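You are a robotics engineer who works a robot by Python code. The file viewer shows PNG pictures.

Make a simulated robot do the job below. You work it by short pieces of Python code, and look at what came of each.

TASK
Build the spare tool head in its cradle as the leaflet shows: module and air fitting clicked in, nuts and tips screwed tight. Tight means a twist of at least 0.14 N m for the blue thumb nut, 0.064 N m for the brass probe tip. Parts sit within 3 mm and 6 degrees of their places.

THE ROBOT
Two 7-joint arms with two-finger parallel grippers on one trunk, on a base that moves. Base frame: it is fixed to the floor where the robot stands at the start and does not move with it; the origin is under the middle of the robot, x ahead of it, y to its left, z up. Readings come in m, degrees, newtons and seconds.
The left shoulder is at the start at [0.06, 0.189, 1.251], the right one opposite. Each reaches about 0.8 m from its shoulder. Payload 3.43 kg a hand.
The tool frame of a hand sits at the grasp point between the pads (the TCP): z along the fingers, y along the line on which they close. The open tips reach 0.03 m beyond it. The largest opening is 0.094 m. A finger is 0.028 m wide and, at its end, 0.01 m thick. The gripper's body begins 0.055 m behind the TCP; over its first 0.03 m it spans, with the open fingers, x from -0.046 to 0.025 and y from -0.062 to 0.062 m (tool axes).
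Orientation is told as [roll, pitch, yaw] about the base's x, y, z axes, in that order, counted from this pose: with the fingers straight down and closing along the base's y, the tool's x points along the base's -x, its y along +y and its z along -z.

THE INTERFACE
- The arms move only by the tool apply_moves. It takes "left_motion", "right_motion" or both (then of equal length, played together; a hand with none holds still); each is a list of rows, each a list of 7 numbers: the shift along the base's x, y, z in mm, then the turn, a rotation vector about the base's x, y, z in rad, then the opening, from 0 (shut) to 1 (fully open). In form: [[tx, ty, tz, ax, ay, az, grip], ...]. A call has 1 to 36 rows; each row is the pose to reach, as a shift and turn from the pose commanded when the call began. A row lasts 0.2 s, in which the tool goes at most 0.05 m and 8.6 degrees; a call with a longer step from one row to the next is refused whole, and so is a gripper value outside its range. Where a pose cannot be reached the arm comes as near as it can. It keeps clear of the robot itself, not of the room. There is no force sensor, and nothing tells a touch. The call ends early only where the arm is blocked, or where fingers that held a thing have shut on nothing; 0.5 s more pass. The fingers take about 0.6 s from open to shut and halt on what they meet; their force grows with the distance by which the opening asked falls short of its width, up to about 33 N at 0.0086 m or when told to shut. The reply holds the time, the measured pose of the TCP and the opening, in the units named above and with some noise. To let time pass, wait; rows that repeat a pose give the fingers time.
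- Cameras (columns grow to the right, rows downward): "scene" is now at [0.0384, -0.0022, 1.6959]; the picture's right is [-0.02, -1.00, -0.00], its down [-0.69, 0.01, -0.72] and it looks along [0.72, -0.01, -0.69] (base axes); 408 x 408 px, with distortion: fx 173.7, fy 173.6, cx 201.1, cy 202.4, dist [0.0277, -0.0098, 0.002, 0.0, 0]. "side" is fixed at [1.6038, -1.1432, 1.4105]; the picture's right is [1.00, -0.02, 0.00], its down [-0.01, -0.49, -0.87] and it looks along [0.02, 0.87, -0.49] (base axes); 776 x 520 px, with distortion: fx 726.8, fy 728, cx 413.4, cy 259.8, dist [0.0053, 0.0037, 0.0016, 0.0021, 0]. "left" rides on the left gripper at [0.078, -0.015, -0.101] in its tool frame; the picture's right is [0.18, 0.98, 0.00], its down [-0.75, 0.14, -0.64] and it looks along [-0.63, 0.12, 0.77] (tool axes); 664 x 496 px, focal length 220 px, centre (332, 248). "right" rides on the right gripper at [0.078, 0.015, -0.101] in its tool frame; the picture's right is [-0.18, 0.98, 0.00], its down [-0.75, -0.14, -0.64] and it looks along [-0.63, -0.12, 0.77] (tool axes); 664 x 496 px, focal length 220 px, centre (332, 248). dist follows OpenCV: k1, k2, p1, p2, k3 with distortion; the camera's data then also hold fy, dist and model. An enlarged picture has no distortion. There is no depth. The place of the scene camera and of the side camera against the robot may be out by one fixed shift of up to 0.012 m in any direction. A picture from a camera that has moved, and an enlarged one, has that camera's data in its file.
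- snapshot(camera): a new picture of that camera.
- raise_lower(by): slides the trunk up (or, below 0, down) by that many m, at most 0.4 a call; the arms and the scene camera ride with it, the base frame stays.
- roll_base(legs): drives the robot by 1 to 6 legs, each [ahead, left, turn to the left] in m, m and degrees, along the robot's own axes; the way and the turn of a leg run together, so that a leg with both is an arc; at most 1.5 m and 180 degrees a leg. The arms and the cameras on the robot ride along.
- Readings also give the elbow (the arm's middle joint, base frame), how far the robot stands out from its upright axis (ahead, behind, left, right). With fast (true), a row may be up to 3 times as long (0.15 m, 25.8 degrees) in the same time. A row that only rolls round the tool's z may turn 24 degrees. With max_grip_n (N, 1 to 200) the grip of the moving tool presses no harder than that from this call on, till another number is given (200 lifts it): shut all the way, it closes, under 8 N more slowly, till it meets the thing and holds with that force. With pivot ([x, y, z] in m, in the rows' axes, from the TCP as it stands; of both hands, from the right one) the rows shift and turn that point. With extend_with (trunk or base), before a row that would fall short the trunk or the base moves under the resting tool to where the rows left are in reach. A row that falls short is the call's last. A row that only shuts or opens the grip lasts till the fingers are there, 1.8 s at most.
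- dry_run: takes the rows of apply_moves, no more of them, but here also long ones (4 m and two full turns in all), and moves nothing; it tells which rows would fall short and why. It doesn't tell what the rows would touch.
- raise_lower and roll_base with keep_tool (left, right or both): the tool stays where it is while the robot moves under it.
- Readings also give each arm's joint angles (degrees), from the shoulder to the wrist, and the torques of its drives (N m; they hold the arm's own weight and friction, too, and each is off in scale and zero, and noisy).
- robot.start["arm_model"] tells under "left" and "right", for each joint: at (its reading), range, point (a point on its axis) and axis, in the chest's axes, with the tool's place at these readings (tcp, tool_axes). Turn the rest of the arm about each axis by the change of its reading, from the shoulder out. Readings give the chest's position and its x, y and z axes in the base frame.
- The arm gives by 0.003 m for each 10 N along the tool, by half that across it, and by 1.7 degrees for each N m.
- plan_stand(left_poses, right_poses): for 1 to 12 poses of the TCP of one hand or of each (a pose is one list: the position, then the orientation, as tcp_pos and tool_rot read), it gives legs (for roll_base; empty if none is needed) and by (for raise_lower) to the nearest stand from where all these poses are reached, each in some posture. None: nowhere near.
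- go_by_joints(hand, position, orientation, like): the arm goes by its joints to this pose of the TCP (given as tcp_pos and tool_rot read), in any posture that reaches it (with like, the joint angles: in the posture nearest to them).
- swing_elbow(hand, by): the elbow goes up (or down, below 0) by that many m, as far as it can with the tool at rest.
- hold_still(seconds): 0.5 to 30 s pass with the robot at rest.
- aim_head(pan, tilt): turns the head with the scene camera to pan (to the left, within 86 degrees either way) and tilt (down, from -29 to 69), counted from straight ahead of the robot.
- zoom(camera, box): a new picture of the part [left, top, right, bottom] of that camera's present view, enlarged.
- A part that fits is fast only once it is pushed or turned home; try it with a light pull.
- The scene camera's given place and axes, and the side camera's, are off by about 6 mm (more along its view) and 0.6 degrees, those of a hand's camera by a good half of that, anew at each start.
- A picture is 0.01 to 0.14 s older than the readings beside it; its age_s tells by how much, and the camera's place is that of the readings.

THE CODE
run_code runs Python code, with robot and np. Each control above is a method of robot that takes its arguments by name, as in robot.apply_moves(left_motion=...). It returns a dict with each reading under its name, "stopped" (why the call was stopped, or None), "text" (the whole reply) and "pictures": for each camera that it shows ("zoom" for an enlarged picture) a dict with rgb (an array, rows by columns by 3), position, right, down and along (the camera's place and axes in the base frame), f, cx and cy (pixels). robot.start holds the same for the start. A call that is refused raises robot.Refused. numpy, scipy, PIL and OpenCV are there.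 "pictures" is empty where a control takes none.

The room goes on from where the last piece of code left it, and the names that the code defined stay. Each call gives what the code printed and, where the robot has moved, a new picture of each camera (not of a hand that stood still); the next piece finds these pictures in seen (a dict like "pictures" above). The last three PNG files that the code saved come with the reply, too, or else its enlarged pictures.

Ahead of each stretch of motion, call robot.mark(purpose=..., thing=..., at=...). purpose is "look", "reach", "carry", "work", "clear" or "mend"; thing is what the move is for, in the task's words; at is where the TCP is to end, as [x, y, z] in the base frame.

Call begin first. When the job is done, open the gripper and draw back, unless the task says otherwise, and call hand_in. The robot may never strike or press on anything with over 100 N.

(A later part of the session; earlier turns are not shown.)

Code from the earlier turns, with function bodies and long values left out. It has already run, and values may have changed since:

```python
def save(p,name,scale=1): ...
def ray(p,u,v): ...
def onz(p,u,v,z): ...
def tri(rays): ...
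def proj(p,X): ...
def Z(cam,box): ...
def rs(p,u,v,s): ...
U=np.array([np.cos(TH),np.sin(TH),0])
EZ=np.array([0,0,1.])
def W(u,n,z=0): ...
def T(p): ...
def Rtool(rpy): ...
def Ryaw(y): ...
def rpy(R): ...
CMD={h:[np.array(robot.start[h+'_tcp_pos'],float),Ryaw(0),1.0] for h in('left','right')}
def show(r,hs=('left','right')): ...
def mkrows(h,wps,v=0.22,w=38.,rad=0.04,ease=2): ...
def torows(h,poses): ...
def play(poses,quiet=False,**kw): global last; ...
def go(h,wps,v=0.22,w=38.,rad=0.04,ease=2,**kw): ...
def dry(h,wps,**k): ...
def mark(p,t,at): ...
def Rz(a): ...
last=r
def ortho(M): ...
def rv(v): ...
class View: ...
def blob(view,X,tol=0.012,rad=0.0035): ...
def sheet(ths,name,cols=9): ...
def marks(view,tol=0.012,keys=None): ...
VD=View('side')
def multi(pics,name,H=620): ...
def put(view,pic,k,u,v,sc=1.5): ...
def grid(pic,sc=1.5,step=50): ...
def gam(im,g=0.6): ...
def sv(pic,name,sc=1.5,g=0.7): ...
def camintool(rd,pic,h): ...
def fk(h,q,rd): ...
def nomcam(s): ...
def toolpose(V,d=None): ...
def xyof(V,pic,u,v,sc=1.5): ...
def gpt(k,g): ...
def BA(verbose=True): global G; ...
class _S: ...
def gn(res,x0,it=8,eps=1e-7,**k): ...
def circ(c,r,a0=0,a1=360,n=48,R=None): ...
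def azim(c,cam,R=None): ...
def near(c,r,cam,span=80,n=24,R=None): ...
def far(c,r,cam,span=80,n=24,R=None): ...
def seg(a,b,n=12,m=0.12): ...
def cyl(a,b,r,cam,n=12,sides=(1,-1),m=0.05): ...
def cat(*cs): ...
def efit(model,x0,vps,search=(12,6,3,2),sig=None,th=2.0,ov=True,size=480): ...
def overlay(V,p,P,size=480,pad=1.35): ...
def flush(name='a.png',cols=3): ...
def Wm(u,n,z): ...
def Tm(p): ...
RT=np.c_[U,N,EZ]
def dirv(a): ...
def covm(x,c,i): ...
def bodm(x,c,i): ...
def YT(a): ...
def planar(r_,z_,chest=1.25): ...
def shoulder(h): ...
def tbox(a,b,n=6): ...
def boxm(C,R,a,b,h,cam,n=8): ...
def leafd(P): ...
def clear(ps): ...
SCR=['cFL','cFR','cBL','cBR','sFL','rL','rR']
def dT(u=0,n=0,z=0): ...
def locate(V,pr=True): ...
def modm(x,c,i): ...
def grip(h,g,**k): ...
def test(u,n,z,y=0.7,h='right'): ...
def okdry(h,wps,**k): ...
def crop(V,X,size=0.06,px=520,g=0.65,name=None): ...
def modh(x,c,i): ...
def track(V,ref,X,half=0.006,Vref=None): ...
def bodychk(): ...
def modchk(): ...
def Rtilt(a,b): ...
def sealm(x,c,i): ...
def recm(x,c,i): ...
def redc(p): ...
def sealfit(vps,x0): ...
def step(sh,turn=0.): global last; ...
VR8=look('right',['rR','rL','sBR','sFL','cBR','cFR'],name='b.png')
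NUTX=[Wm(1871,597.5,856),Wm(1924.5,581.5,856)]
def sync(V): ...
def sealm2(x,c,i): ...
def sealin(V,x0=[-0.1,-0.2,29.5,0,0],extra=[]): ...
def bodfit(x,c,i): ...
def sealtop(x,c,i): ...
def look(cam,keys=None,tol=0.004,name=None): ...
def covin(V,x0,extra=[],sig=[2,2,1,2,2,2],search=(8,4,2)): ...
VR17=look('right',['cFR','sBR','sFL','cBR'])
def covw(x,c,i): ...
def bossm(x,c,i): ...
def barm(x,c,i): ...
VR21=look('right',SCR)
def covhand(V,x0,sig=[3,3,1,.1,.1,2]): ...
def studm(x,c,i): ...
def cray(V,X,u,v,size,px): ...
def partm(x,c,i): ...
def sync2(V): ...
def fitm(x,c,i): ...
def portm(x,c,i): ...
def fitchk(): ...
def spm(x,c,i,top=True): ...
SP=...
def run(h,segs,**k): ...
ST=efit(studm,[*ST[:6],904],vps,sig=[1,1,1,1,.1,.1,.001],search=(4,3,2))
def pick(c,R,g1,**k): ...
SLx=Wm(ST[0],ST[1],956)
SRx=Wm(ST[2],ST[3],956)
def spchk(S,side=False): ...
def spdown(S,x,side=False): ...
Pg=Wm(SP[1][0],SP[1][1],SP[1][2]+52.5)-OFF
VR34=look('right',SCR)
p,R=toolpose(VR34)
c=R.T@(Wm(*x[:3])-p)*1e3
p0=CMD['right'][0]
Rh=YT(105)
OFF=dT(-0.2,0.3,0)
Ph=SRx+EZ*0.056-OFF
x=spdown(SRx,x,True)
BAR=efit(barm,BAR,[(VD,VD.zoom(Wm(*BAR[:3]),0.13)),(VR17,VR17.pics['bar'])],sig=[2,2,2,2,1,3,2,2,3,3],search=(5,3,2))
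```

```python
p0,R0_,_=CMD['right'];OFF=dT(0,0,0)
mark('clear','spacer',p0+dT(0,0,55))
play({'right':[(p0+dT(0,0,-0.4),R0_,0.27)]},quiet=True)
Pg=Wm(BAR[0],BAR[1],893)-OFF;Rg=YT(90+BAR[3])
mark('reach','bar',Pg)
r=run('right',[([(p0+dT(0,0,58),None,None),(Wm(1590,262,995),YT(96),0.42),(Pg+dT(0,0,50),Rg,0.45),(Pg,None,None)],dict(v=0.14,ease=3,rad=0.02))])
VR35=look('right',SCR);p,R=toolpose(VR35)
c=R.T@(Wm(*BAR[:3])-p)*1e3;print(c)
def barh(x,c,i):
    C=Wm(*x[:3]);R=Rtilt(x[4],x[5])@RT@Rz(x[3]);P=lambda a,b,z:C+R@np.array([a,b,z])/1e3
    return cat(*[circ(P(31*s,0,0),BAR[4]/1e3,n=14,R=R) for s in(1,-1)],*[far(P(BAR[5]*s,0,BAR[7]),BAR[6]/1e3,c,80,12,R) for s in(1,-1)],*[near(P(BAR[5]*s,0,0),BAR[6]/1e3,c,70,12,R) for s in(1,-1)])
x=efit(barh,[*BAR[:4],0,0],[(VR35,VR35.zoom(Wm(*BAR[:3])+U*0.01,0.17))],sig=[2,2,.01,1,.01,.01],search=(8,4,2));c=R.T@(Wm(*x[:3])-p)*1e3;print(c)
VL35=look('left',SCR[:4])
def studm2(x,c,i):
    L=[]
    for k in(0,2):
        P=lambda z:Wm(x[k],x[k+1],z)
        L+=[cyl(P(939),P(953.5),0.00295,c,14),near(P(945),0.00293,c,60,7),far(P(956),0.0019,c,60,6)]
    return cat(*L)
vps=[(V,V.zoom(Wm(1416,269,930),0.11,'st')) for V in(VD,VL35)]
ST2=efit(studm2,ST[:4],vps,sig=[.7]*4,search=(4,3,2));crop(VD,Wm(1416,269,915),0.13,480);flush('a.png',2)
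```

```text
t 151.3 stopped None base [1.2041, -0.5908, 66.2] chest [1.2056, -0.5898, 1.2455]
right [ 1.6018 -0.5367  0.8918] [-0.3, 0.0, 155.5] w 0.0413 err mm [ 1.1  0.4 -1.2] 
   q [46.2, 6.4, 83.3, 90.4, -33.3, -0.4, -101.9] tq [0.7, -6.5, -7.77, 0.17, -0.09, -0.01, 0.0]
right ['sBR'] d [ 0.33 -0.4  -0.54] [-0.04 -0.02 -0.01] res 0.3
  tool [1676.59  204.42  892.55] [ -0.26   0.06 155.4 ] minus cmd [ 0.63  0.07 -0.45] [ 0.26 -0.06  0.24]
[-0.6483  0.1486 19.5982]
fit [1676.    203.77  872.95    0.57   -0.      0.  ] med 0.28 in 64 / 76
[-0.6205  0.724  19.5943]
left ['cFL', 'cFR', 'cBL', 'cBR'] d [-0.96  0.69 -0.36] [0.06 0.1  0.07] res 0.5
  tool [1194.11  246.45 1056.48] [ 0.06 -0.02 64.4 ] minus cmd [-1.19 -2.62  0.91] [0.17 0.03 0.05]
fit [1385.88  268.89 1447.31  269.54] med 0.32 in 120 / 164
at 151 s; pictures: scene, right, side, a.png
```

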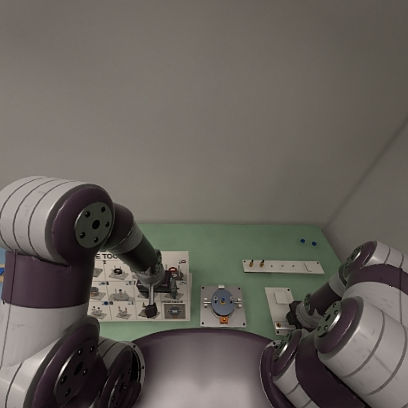

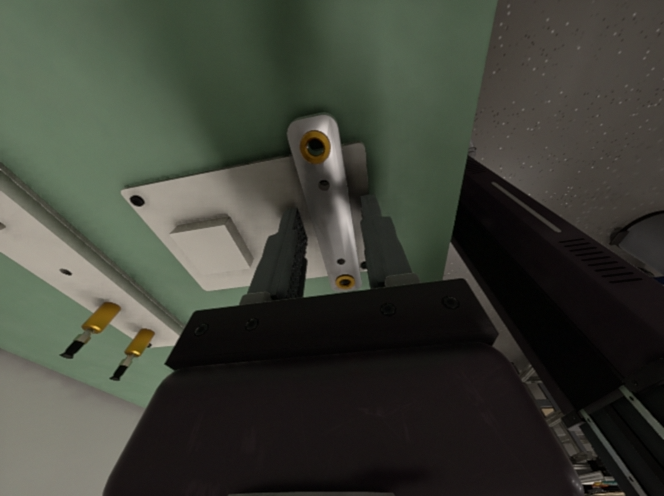

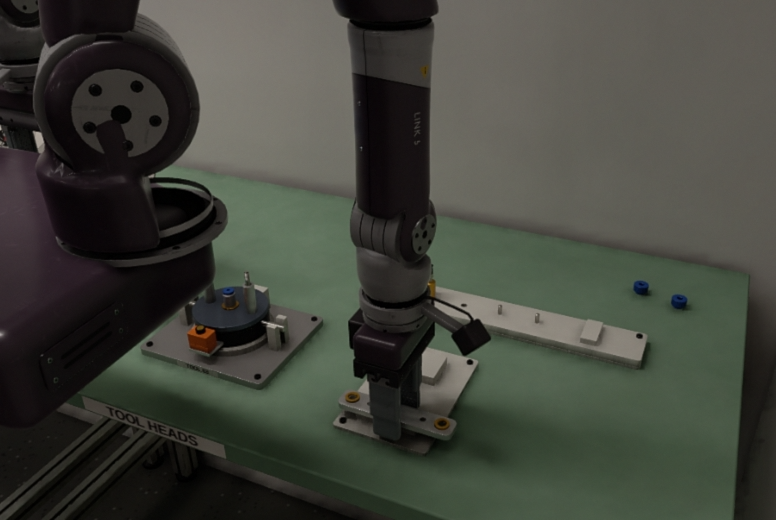

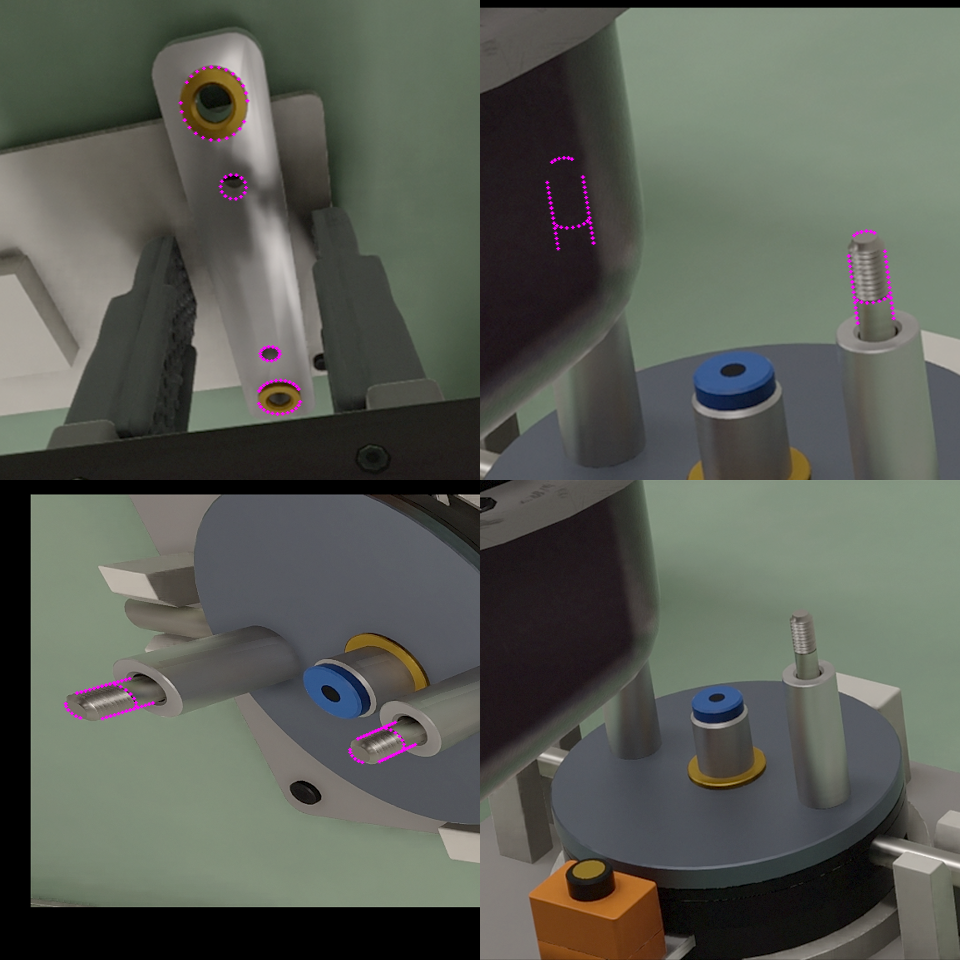

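```python
for k,X_ in(('tip1',Wm(1563.5,440.5,885)),('tip2',Wm(1613.5,441,885))):VR35.zoom(X_,0.07,k)
pick([c[0],0.5],R,0.35,max_grip_n=200)
assert 0.024<last['right_grip_width']<0.027
SM=Wm(1416.35,269.15,0);SY=0.75
p0=CMD['right'][0];Rh=YT(90+SY-0.1);OFF=dT(-0.3,0.4,-0.5)
Ph=SM+EZ*0.986-OFF
mark('carry','bar',Ph-dT(0,0,21))
r=run('right',[([(p0+dT(0,0,45),None,None),(Wm(1590,268,1005),Rh,None),(Ph+dT(0,0,26),Rh,None),(Ph,None,None)],dict(v=0.13,ease=4,rad=0.02))])
def barchk(zt=19.6):
    VL_=look('left',SCR[:4]);V=look('right',SCR[:5]);p,R=toolpose(V);F=p+R@np.array([0,0,zt])/1e3
    x=efit(barh,[*Tm(F),rpy(R)[2]-154.5,0,0],[(V_,V_.zoom(F,0.15)) for V_ in(V,VL_,VD)],sig=[1.5,1.5,1,1,1,1],search=(8,5,3,2))
    print('in tool',R.T@(Wm(*x[:3])-p)*1e3,'to studs',Tm(SM-Wm(*x[:3])));flush();return x
x=barchk()
```

```text
t 152.3 stopped None base [1.2041, -0.5908, 66.2] chest [1.2058, -0.5898, 1.2454]
right [ 1.6013 -0.5372  0.8919] [-0.3, -0.1, 155.5] w 0.0252 err mm [ 1.2  0.1 -1.1] 
   q [46.3, 6.5, 83.1, 90.6, -33.3, -0.5, -101.9] tq [0.26, -6.5, -7.79, 0.07, -0.06, 0.08, 0.01]
t 157.0 stopped None base [1.2041, -0.5908, 66.2] chest [1.2053, -0.5907, 1.2442]
right [ 1.3935 -0.3686  0.9863] [-0.2, -0.1, 155.5] w 0.0252 err mm [-0.8 -1.3 -0.2] 
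   q [-25.6, 22.0, 29.9, 127.7, -2.8, 0.1, -60.5] tq [0.62, -7.98, -7.17, -0.04, -0.15, 0.11, 0.01]
left ['cFL', 'cFR', 'cBL'] d [0.28 0.21 0.13] [ 0.03 -0.03  0.03] res 0.4
  tool [1192.78  247.36 1055.57] [-0.13  0.09 64.35] minus cmd [-2.53 -1.71  0.  ] [ 0.06 -0.16 -0.  ]
right ['cFL', 'cFR', 'cBR'] d [-0.94 -0.93  0.43] [-0.07  0.08  0.06] res 0.7
  tool [1416.18  268.98  985.53] [ -0.09  -0.2  155.32] minus cmd [-0.47  0.23 -0.97] [0.09 0.2  0.17]
fit [1416.71  269.01  966.94    0.69    0.33   -0.18] med 0.29 in 137 / 228
in tool [ 0.603   0.0004 18.5845] to studs [  -0.36    0.14 -966.94]
at 157 s; pictures: scene, right, side, a.png
```

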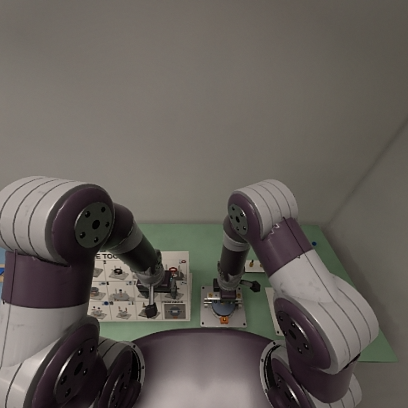

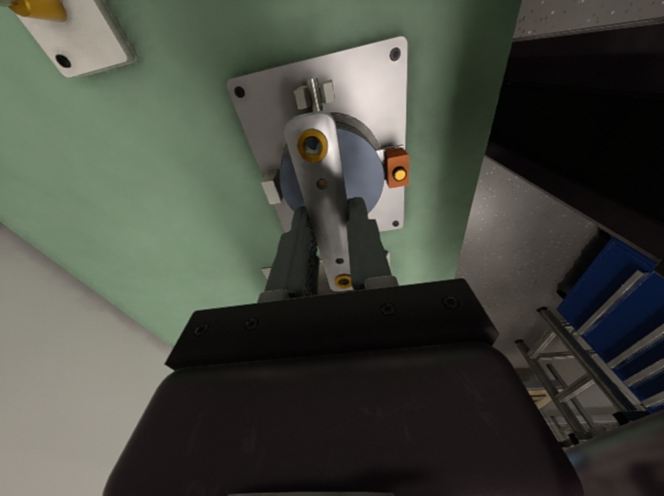

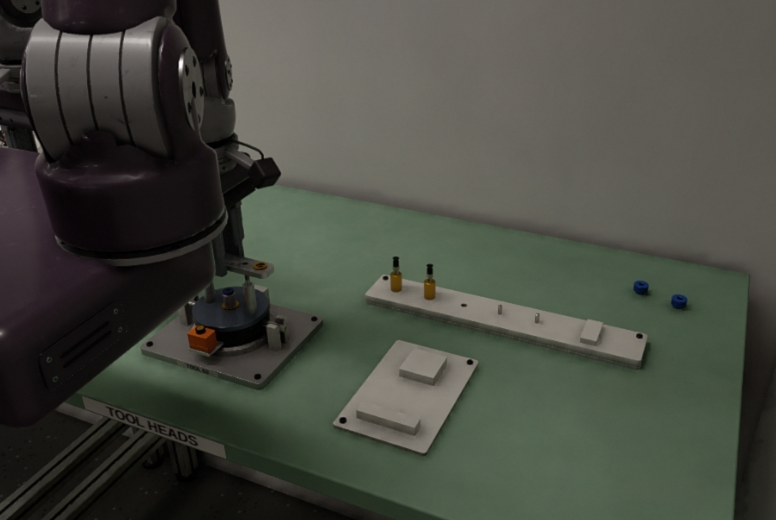

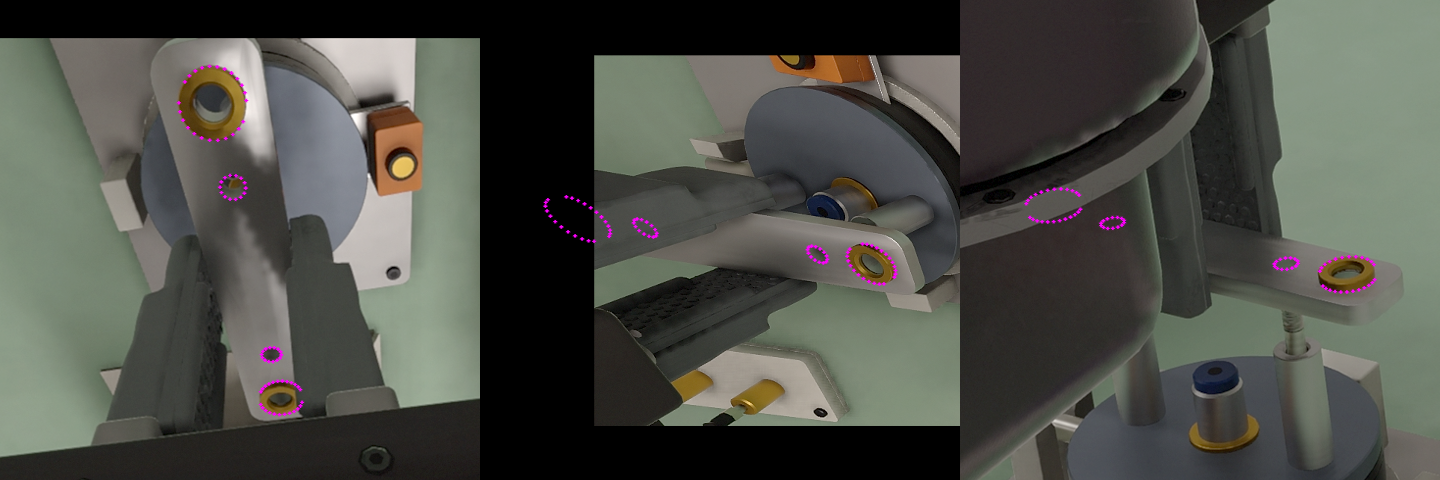

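```python
p0=CMD['right'][0]
go('right',[(p0+dT(-0.2,0.15,-9),None,None)],v=0.012,ease=0)
y=barchk(18.7)
if y[2]<958.8:
    e=T(SM-Wm(*y[:3]))*1e3
    go('right',[(CMD['right'][0]+dT(e[0]*.6,e[1]*.6,945-y[2]-0.2),None,None)],v=0.018,ease=1)
    y=barchk(18.7)
```

```text
t 158.4 stopped None base [1.2041, -0.5908, 66.2] chest [1.2053, -0.5899, 1.2457]
right [ 1.3935 -0.3676  0.9779] [-0.2, -0.1, 155.5] w 0.0252 err mm [-0.7 -0.5  0.4] 
   q [-25.6, 25.5, 28.7, 127.8, 1.9, -2.3, -65.2] tq [-0.07, -7.69, -7.66, 0.52, -0.09, -0.04, 0.02]
left ['cFL', 'cFR', 'cBL'] d [0.3  0.17 0.16] [ 0.03 -0.03  0.03] res 0.4
  tool [1192.76  247.38 1055.48] [-0.13  0.11 64.35] minus cmd [-2.54 -1.68 -0.09] [ 0.05 -0.16 -0.01]
right ['cFL', 'cFR', 'cBR'] d [-0.65 -0.01 -0.64] [-0.01  0.05 -0.03] res 0.6
  tool [1415.95  269.09  976.56] [ -0.21  -0.04 155.4 ] minus cmd [-0.5   0.19 -0.94] [0.21 0.04 0.25]
fit [1416.54  269.28  957.84    0.76    0.04   -0.03] med 0.25 in 147 / 228
in tool [ 0.5969 -0.1094 18.7233] to studs [  -0.19   -0.13 -957.84]
t 159.7 stopped None base [1.2041, -0.5908, 66.2] chest [1.205, -0.5898, 1.2457]
right [ 1.395  -0.3668  0.9639] [-0.3, 0.0, 155.4] w 0.0252 err mm [ 0.9  0.3 -0.6] 
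   q [-25.5, 27.7, 30.1, 126.3, 1.2, -4.4, -64.7] tq [0.63, -7.63, -7.04, 0.98, -0.41, 0.38, 0.14]
left ['cFL', 'cFR', 'cBL'] d [0.31 0.23 0.18] [ 0.03 -0.03  0.03] res 0.3
  tool [1192.44  247.3  1055.52] [-0.15  0.09 64.35] minus cmd [-2.86 -1.76 -0.05] [ 0.07 -0.18 -0.  ]
right ['cFL', 'cFR', 'cBR'] d [-0.25  0.12  0.33] [-0.    0.05  0.01] res 0.6
  tool [1416.39  268.78  963.57] [ -0.31  -0.05 155.29] minus cmd [ 0.05 -0.04 -0.89] [0.31 0.05 0.14]
fit [1417.01  269.01  945.09    0.59   -0.1    -0.27] med 0.27 in 136 / 228
in tool [ 0.6384 -0.1133 18.4888] to studs [  -0.66    0.14 -945.09]
at 160 s; pictures: scene, right, side, a.png
```

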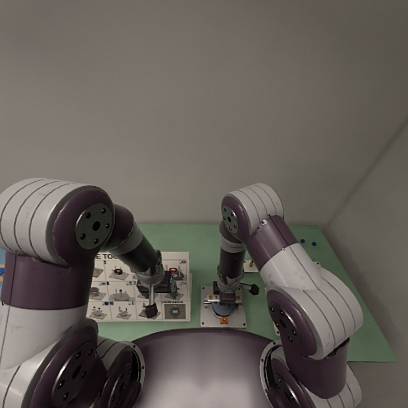

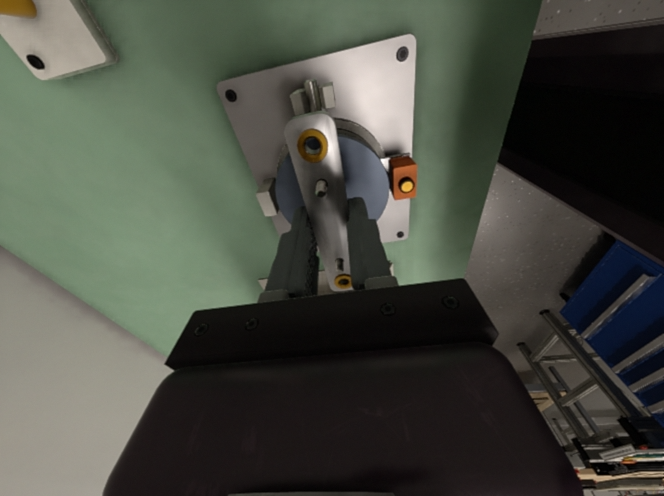

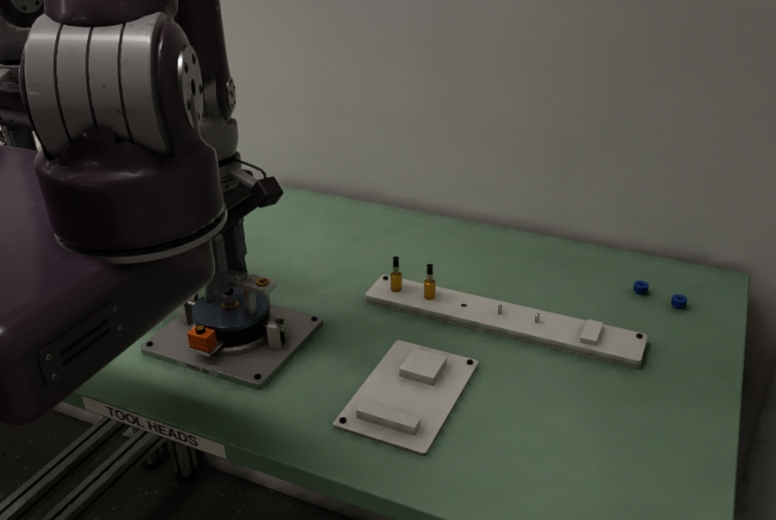

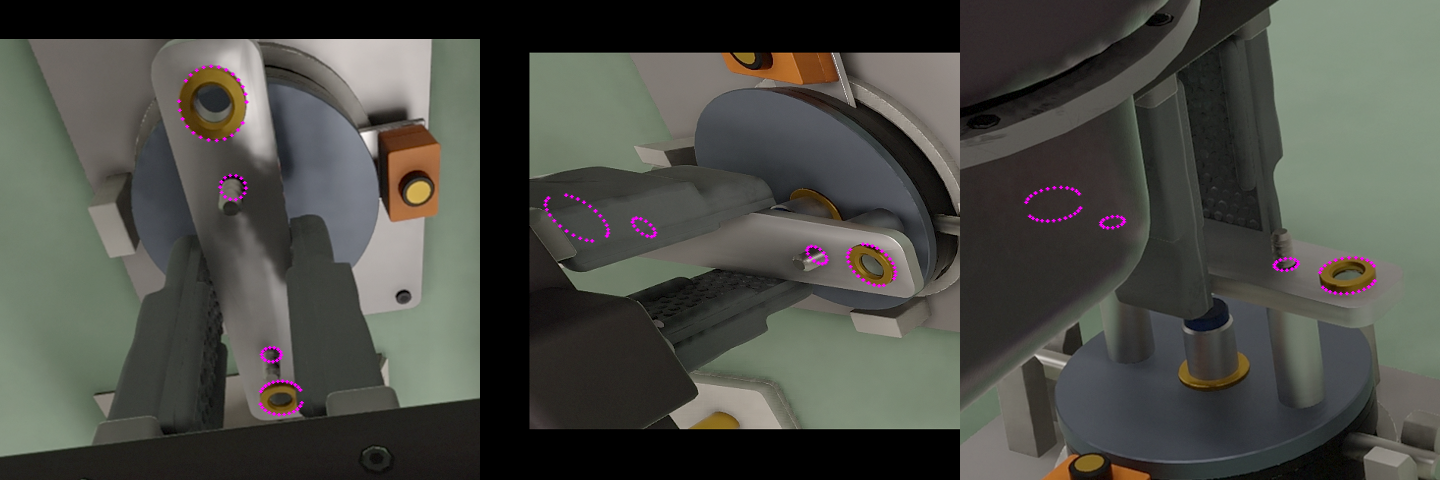

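```python
def nutm(x,c,i):
    C=Wm(*x[:3]);R=Rtilt(x[3],x[4]);P=lambda z:C+R[:,2]*z/1e3
    return cat(near(P(x[5]),x[7]/1e3,c,75,18,R),cyl(P(x[5]),P(x[6]),x[7]/1e3,c,5),far(P(x[6]-0.3),x[7]/1e3,c,80,20,R),far(P(x[6]-0.7),x[8]/1e3,c,60,8,R),near(P(x[6]),x[8]/1e3+0.0007,c,50,8,R))
NUT=[efit(nutm,[*Tm(NUTX[i])[:2],849.2,0,0,3.5,13,10.8,3.2],[(VD,VD.zoom(NUTX[i],0.03,'nut%d'%i)),(VR8,VR8.pics['nut%d'%i])],sig=[3,3,.01,.01,.01,2,2,1,1],search=(10,6,3,2)) for i in(0,1)]
def tipm(x,c,i):
    C=Wm(*x[:3]);R=Rtilt(x[3],x[4]);P=lambda z:C+R[:,2]*z/1e3
    return cat(near(P(0.4),x[5]/1e3,c,70,12,R),cyl(P(1),P(22),x[5]/1e3,c,10),far(P(x[6]),x[7]/1e3,c,85,12,R),cyl(P(x[6]-12),P(x[6]-6),x[8]/1e3,c,5))
TIP=[efit(tipm,[u,n,862.9,0,0,7.5,50,4.4,3.9],[(VD,VD.zoom(Wm(u,n,887),0.05,k)),(VR21,VR21.pics[k]),(VR35,VR35.pics[k])],sig=[3,3,.3,.01,.01,1,3,1,1],search=(10,6,3,2)) for k,u,n in(('tip1',1563.6,440.5),('tip2',1613.6,441.2))]
flush('a.png',4)
save(seen['right'],'b.png',2);save(VR35.base,'c.png',2)
```

```text
fit [1871.48  594.07  849.2     0.     -0.      4.92   14.77    9.99    3.17] med 0.54 in 115 / 128
fit [1924.42  577.56  849.2     0.      0.      5.48   15.24    9.99    3.21] med 0.62 in 108 / 128
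fit [1564.6   438.69  863.98    0.     -0.      7.84   50.32    4.62    4.07] med 0.45 in 123 / 162
fit [1614.1   439.8   863.8     0.      0.      7.81   50.43    4.41    4.09] med 0.58 in 108 / 162
at 160 s; pictures: a.png, b.png, c.png
```

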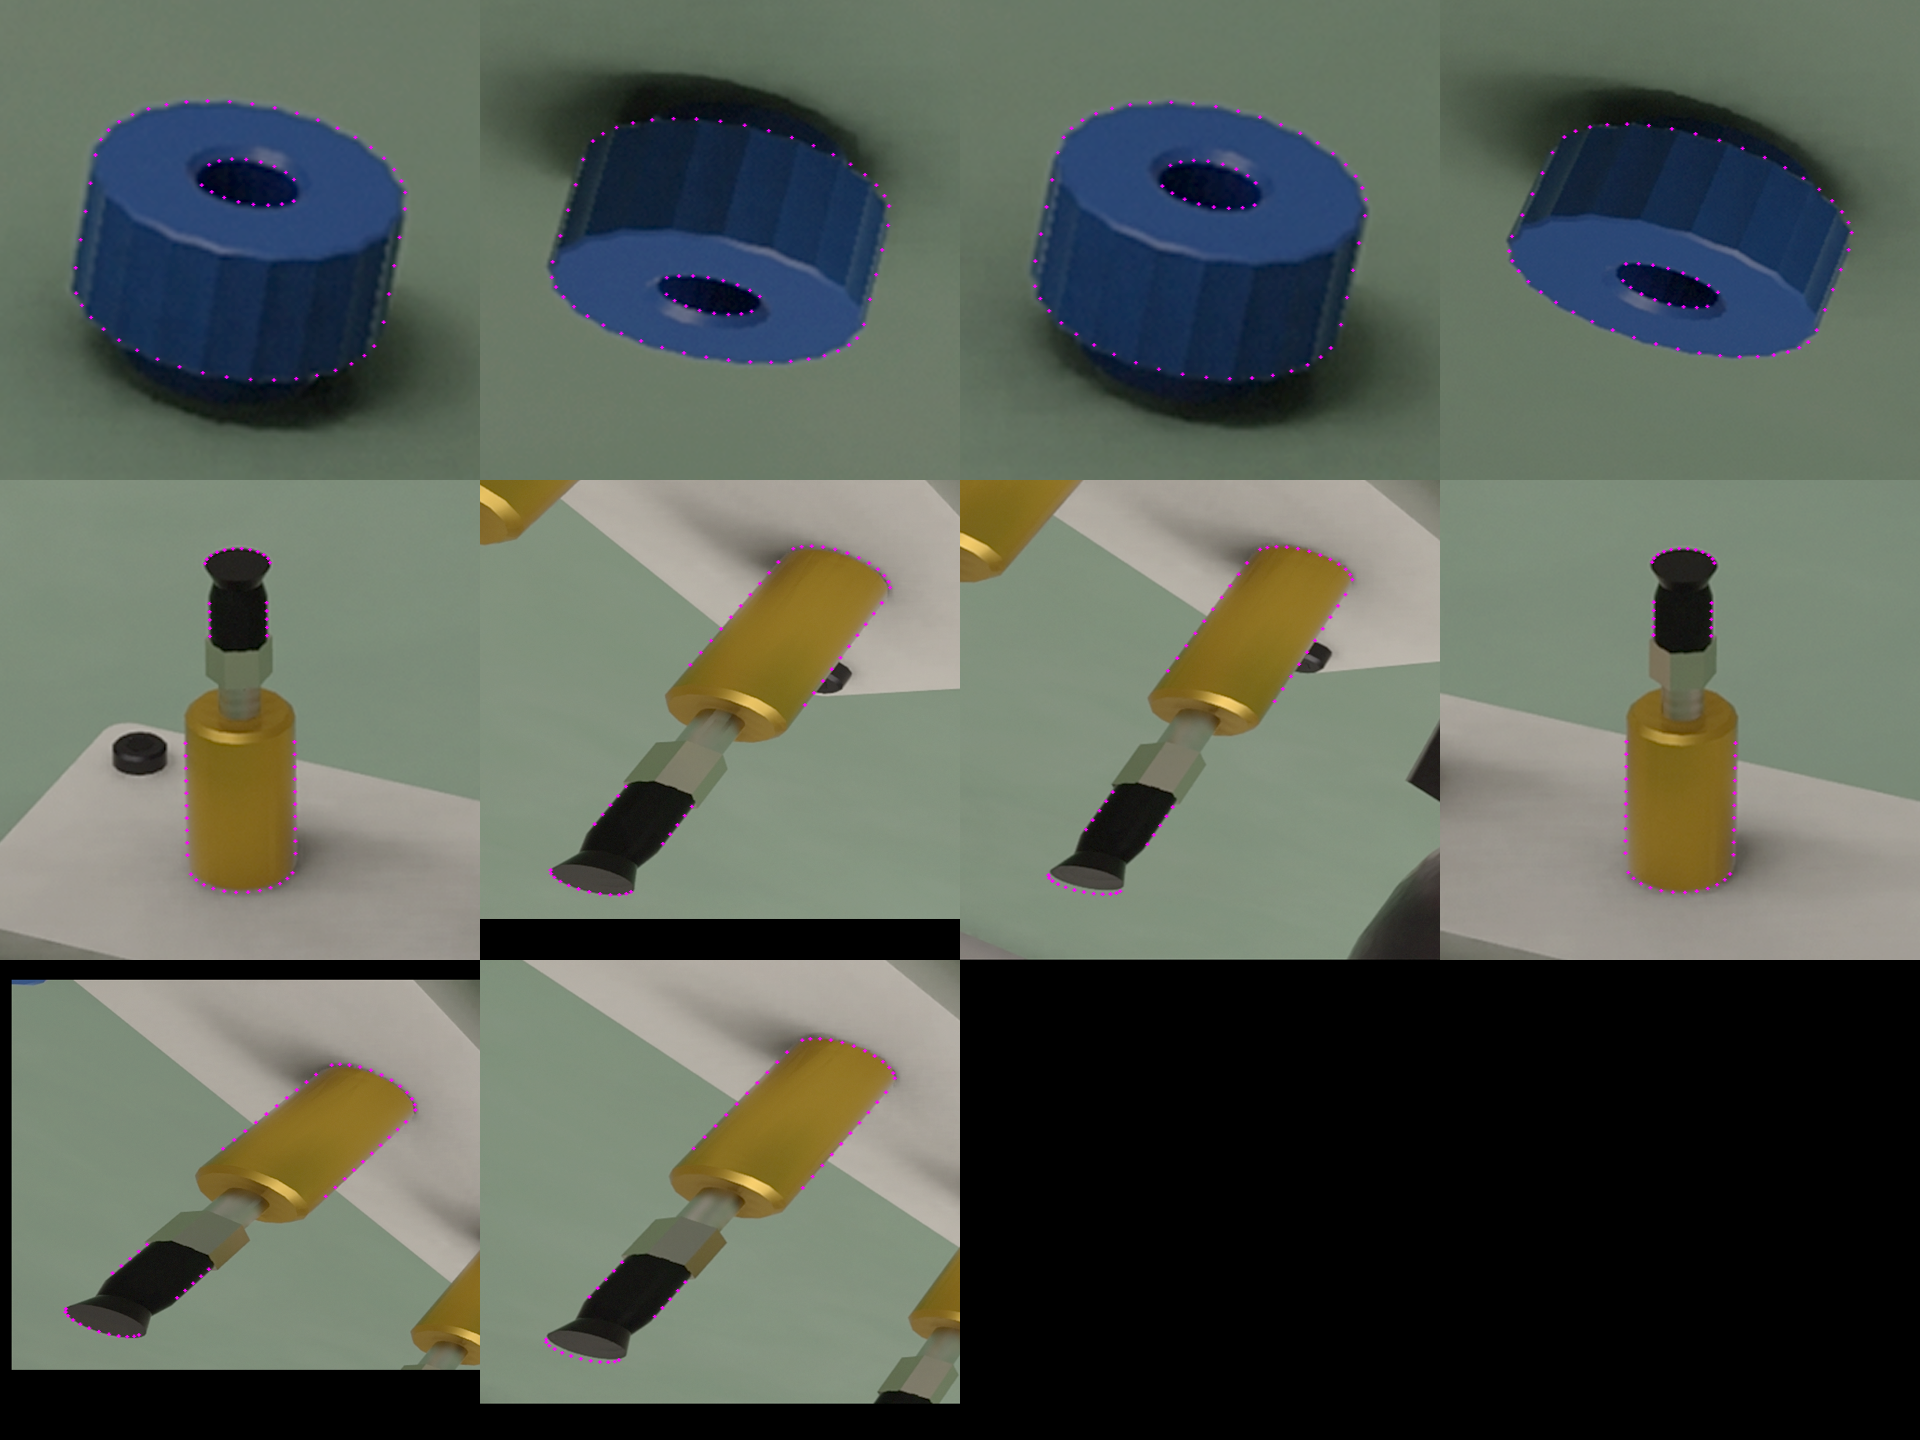

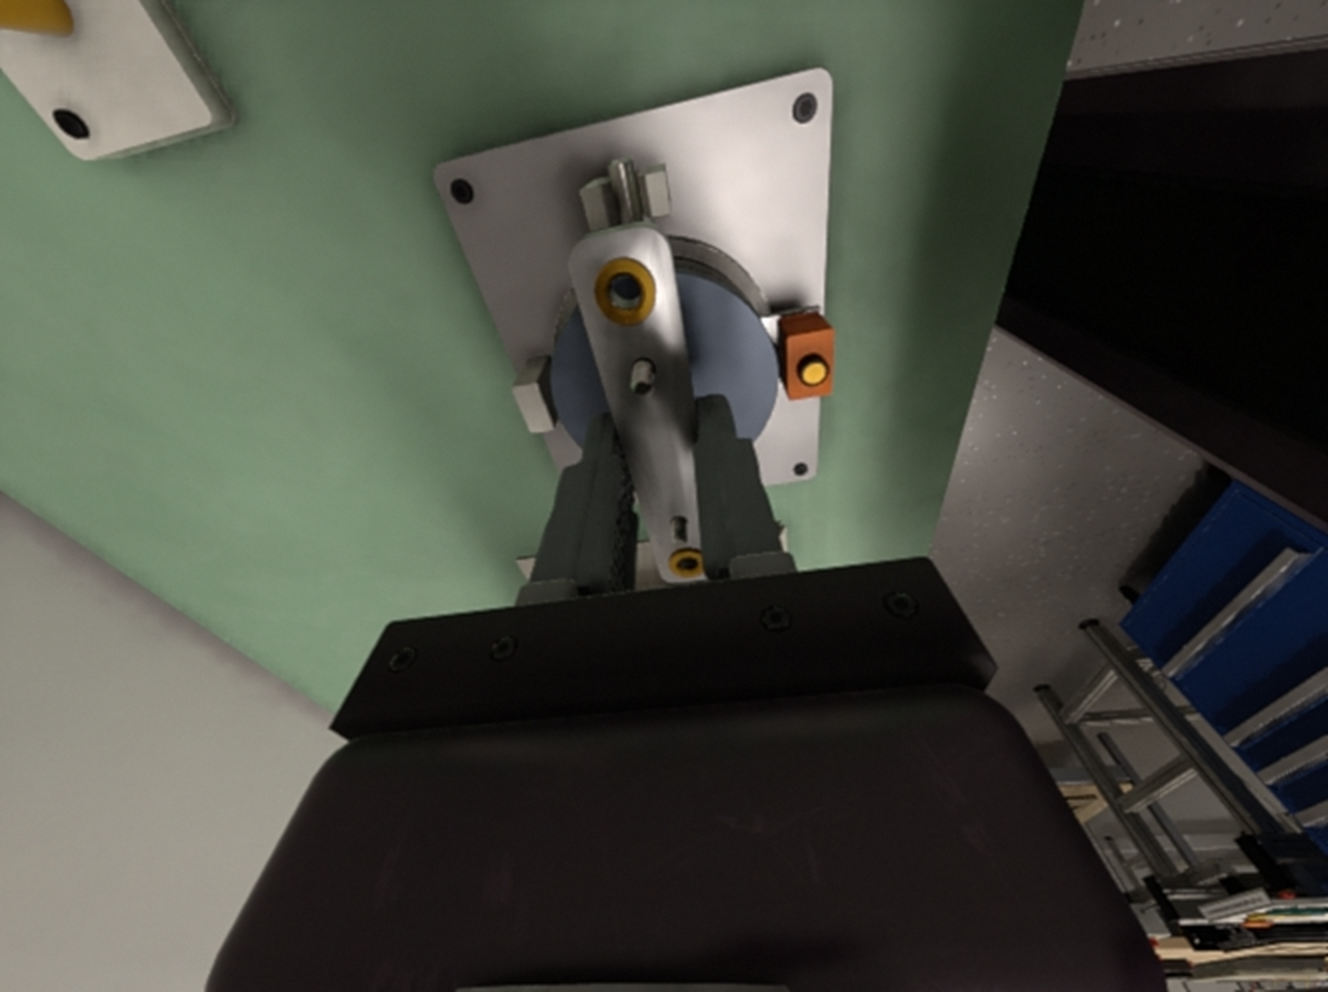

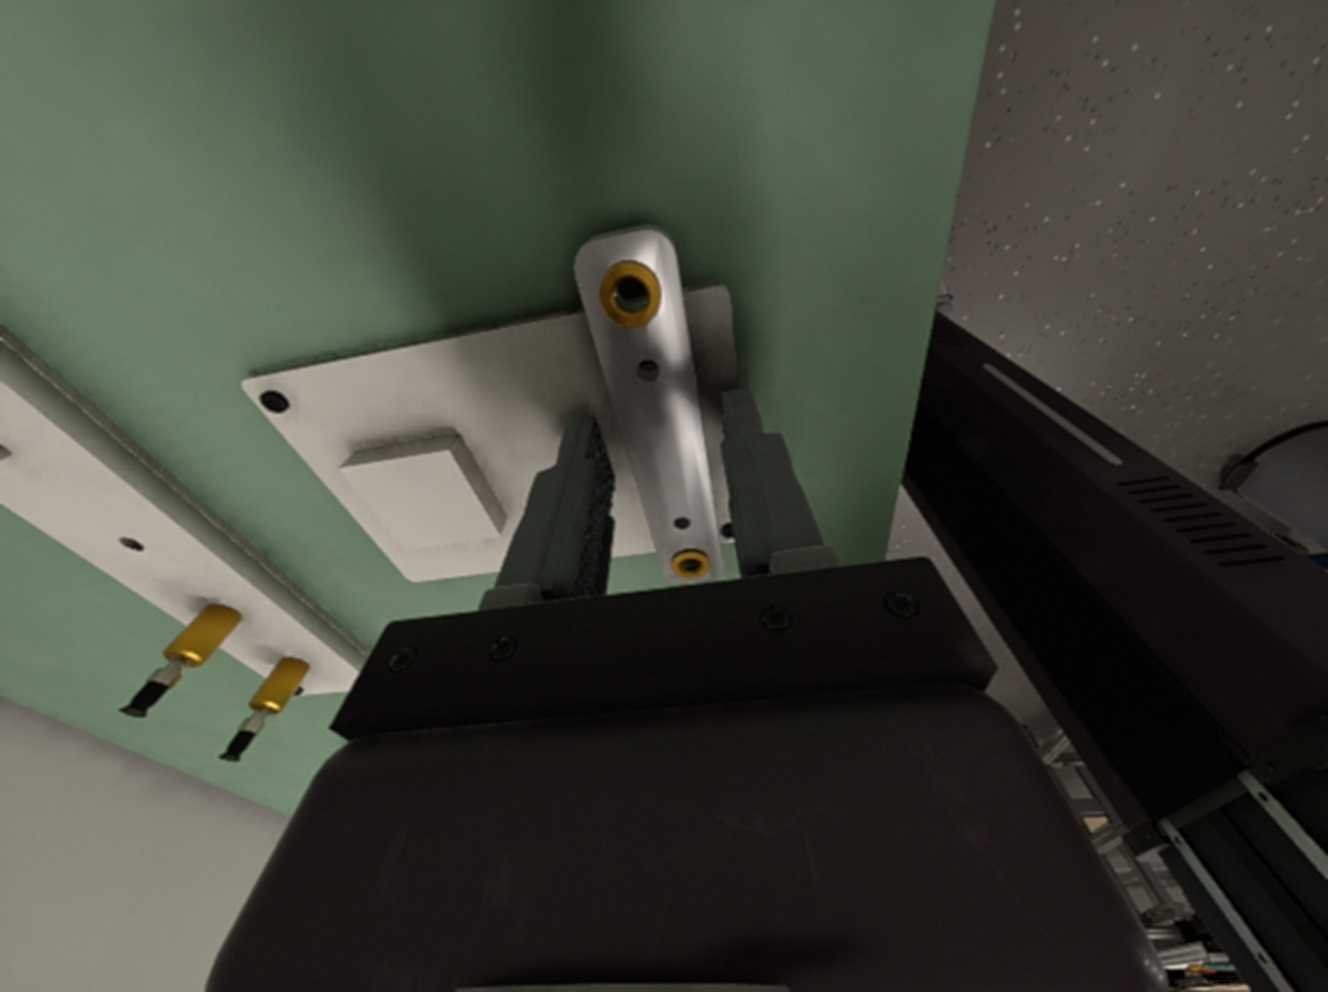

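```python
VLc=look('left',SCR[:4]);sync(VLc)
p0,R0_,_=CMD['right']
mark('clear','bar',p0+dT(20,20,65))
grip('right',0.4,quiet=True)
pl=mkrows('left',[(CMD['left'][0],YT(-17),None)]);print(clear(pl))
r=play({'right':mkrows('right',[(p0+dT(0,0,45),None,None),(p0+dT(110,90,60),YT(85),0.4)],v=0.16,rad=0.02),'left':pl})
b0=last['robot x, y, heading'];sh=Wm(1626,-52,0)-np.r_[b0[:2],0];turn=84.5-b0[2]
l=Rz(-b0[2]-turn/2)@sh*np.radians(turn/2)/np.sin(np.radians(turn/2));print(l,turn)
mark('reach','blue thumb nut',Wm(NUT[0][0],NUT[0][1],884))
r=robot.roll_base(legs=[[float(l[0]),float(l[1]),float(turn)]],keep_tool='left');last=r;print(r['text'])
print(Tm(np.r_[r['robot x, y, heading'][:2],0]),Tm(shoulder('right')),Tm(shoulder('left')))
VL40=look('left',SCR[:4]);VR40=look('right',SCR,name='b.png');sync(VL40);sync(VR40)
```

```text
left ['cFL', 'cFR', 'cBL'] d [0.31 0.23 0.17] [ 0.03 -0.03  0.03] res 0.4
  tool [1192.44  247.3  1055.52] [-0.15  0.09 64.35] minus cmd [-2.86 -1.76 -0.05] [ 0.07 -0.18  0.  ]
[43, 40, 34, 31, 30]
t 162.4 stopped None base [1.2041, -0.5908, 66.2] chest [1.2063, -0.5903, 1.2439]
right [ 1.5322 -0.3337  1.0252] [-0.2, -0.1, 149.4] w 0.0381 err mm [ 0.1 -0.5  0.7] 
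   q [1.5, 22.7, 21.5, 119.7, 0.3, 15.8, -84.8] tq [0.92, -8.07, -8.43, -0.72, -0.1, 0.01, 0.02]
left [ 1.184  -0.2924  1.0579] [0.2, 0.0, 47.6] w 0.0826 err mm [ 1.3 -2.3  2.4] 
   q [-13.7, 2.7, 28.7, 136.7, -1.2, 11.8, -3.8] tq [0.02, -7.39, -6.43, -0.5, -0.06, 0.05, 0.01]
[-0.0905 -0.2739  0.    ] 18.299999999999997
time_s: 168.8
left_tcp_pos: [1.1876, -0.2913, 1.0566]
left_tool_rot: [0.1, 0.0, 47.0]
left_grip_width: 0.0826
left_joint angles: [17.5, 27.2, 18.3, 102.1, -0.1, 32.3, -54.6]
left_joint torques: [0.18, -13.75, -9.07, -1.87, -0.02, 0.04, -0.08]
left_elbow: [1.2221, -0.4622, 1.4726]
right_tcp_pos: [1.681, -0.4024, 1.0248]
right_tool_rot: [-0.2, 0.0, 167.2]
right_grip_width: 0.0381
right_joint angles: [1.5, 22.7, 21.5, 119.9, 0.2, 15.6, -84.7]
right_joint torques: [0.62, -8.41, -8.53, -0.67, -0.17, 0.0, 0.03]
right_elbow: [1.6686, -0.5117, 1.4836]
trunk travel left (down, up): [-0.817, 0.173]
robot x, y, heading: [1.4504, -0.7477, 84.4]
stands out: [0.48, 0.258, 0.361, 0.298]
chest position: [1.4491, -0.7457, 1.244]
chest axes: [[0.0989, 0.9951, -0.0017], [-0.9951, 0.0989, -0.0007], [-0.0005, 0.0018, 1.0]]
head pan, tilt: [-1.1, 43.5]
[1631.    -50.45    0.  ] [1786.79   69.13 1244.53] [1431.47  -58.96 1244.27]
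left ['cFL', 'cFR', 'cBR'] d [-0.62  0.52 -0.35] [0.05 0.09 0.05] res 0.4
  tool [1197.77  249.15 1056.52] [ 0.2   0.06 47.18] minus cmd [5.33 1.84 1.  ] [ 0.    0.21 -0.32]
right ['cFR', 'sFL', 'sBR'] d [-0.51  0.65 -0.5 ] [ 0.09  0.   -0.06] res 0.6
  tool [1689.66  359.84 1024.18] [ -0.29   0.   167.24] minus cmd [163.33   1.01  -0.29] [ 0.29  0.02 17.74]
at 169 s; pictures: scene, right, left, side, b.png
```

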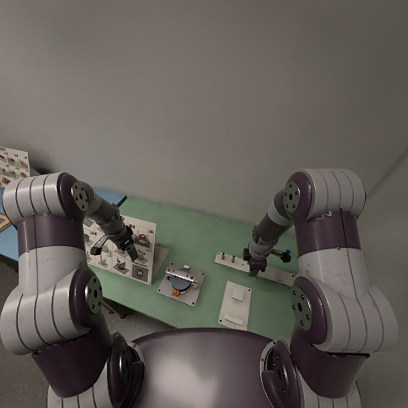

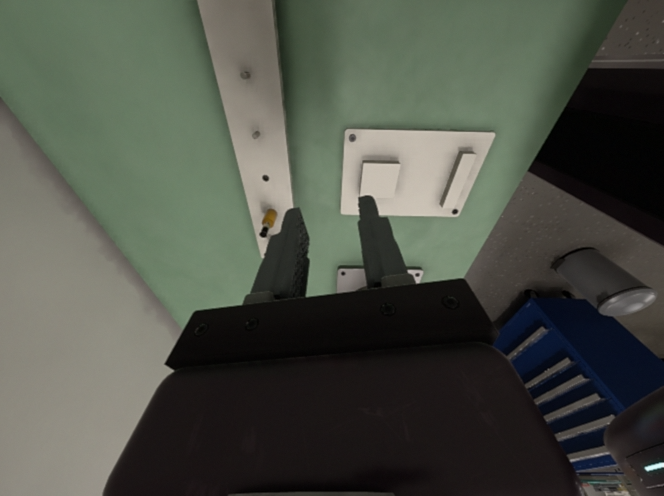

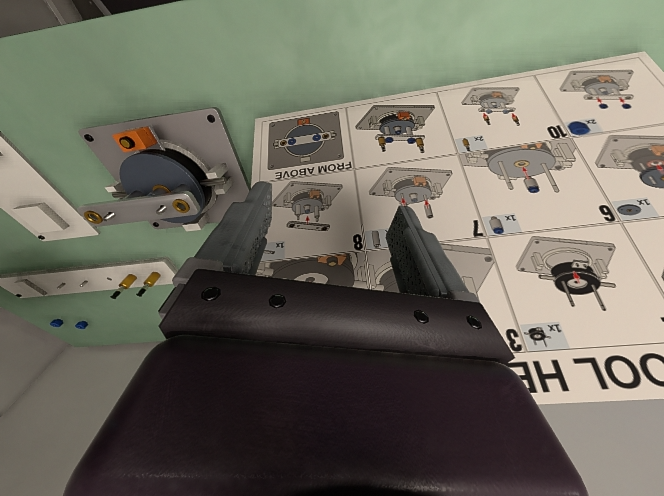

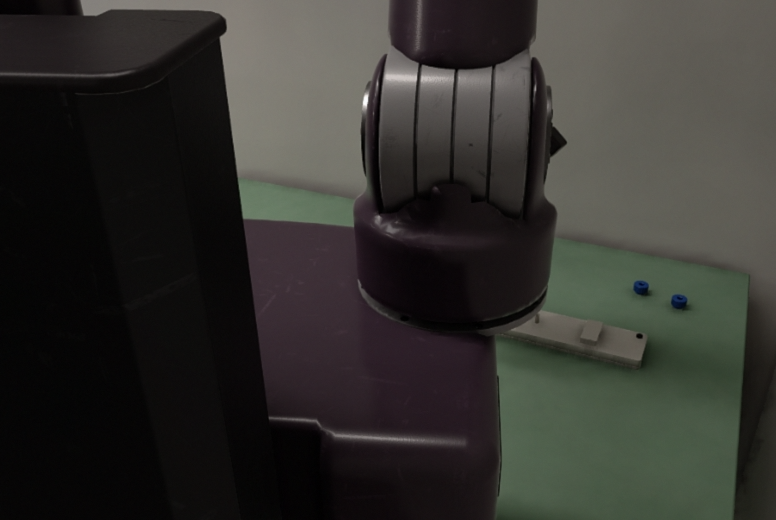

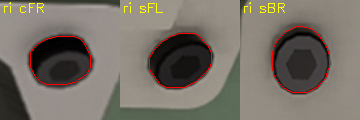

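```python
VS40=look('scene',SCR,0.003)
def barall(x,c,i):
    C=Wm(*x[:3]);R=RT@Rz(x[3]);P=lambda a,b,z:C+R@np.array([a,b,z])/1e3
    L=[far(P(BAR[5]*s,0,BAR[7]),BAR[6]/1e3,c,85,14) for s in(1,-1)]+[near(P(BAR[5]*s,0,0),BAR[6]/1e3,c,75,14) for s in(1,-1)]
    for s in(1,-1):
        Q=lambda z:Wm(x[4],x[5],z)+dirv(x[6])*0.031*s
        L+=[cyl(Q(946),Q(953.5),0.00295,c,8),far(Q(956),0.0019,c,60,6)]
    return cat(*L)
BS=efit(barall,[1416.8,269.1,945.05,0.65,1416.4,269.15,0.75],[(V,V.zoom(Wm(1416,269,948),0.10,'bar')) for V in(VL40,VS40)],sig=[1,1,.15,1,.5,.5,.3],search=(4,3,2),size=640);flush('b.png')
Pg=Wm(NUT[0][0],NUT[0][1],885.2)
r=run('right',[([(Pg+dT(-8,-10,50),YT(100),0.38),(Pg,None,None)],dict(v=0.15,ease=4,rad=0.03))])
def nutchk(N_):
    V=look('right',['rR','sBR','rL','sFL']);p,R=toolpose(V)
    x=efit(nutm,N_,[(V,V.zoom(Wm(*N_[:2],858),0.04))],sig=[2,2,.01,.01,.01,.01,.01,.01,.01],search=(16,10,5,3,2));c=R.T@(Wm(*x[:3])-p)*1e3;print(c,R.T@(Wm(*N_[:3])-p)*1e3)
    crop(VD,Wm(*N_[:2],865),0.07,480);flush();return c,R
c,R=nutchk(NUT[0])
```

```text
scene ['cFL', 'cFR', 'cBL', 'cBR', 'sFL', 'rL', 'rR', 'sBR'] d [-0.1  -0.24  0.08] [-0.05 -0.    0.02] res 0.6
fit [1417.23  269.09  945.04    0.75 1416.65  269.41    0.81] med 0.26 in 179 / 200
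t 173.0 stopped None base [1.4503, -0.7477, 84.4] chest [1.4494, -0.7464, 1.2445]
right [ 1.9448 -0.2698  0.8849] [0.0, -0.1, 164.4] w 0.0348 err mm [-0.1 -0.3 -0.3] 
   q [29.1, 78.6, 4.1, 53.1, 0.3, 44.2, -109.5] tq [0.48, -14.1, -11.72, -1.99, -0.15, 0.03, 0.03]
right ['rR', 'sBR'] d [-0.25  0.02 -0.28] [ 0.04 -0.03  0.  ] res 0.6
  tool [1871.59  594.84  884.76] [  0.11  -0.19 164.49] minus cmd [ 0.11  0.78 -0.44] [-0.14  0.17 -0.01]
fit [1871.5   595.34  849.2     0.     -0.      4.92   14.77    9.99    3.17] med 0.51 in 41 / 64
[ 0.1121 -0.5697 35.5542] [-0.1281  0.6768 35.557 ]
at 173 s; pictures: scene, right, side, b.png, a.png
```

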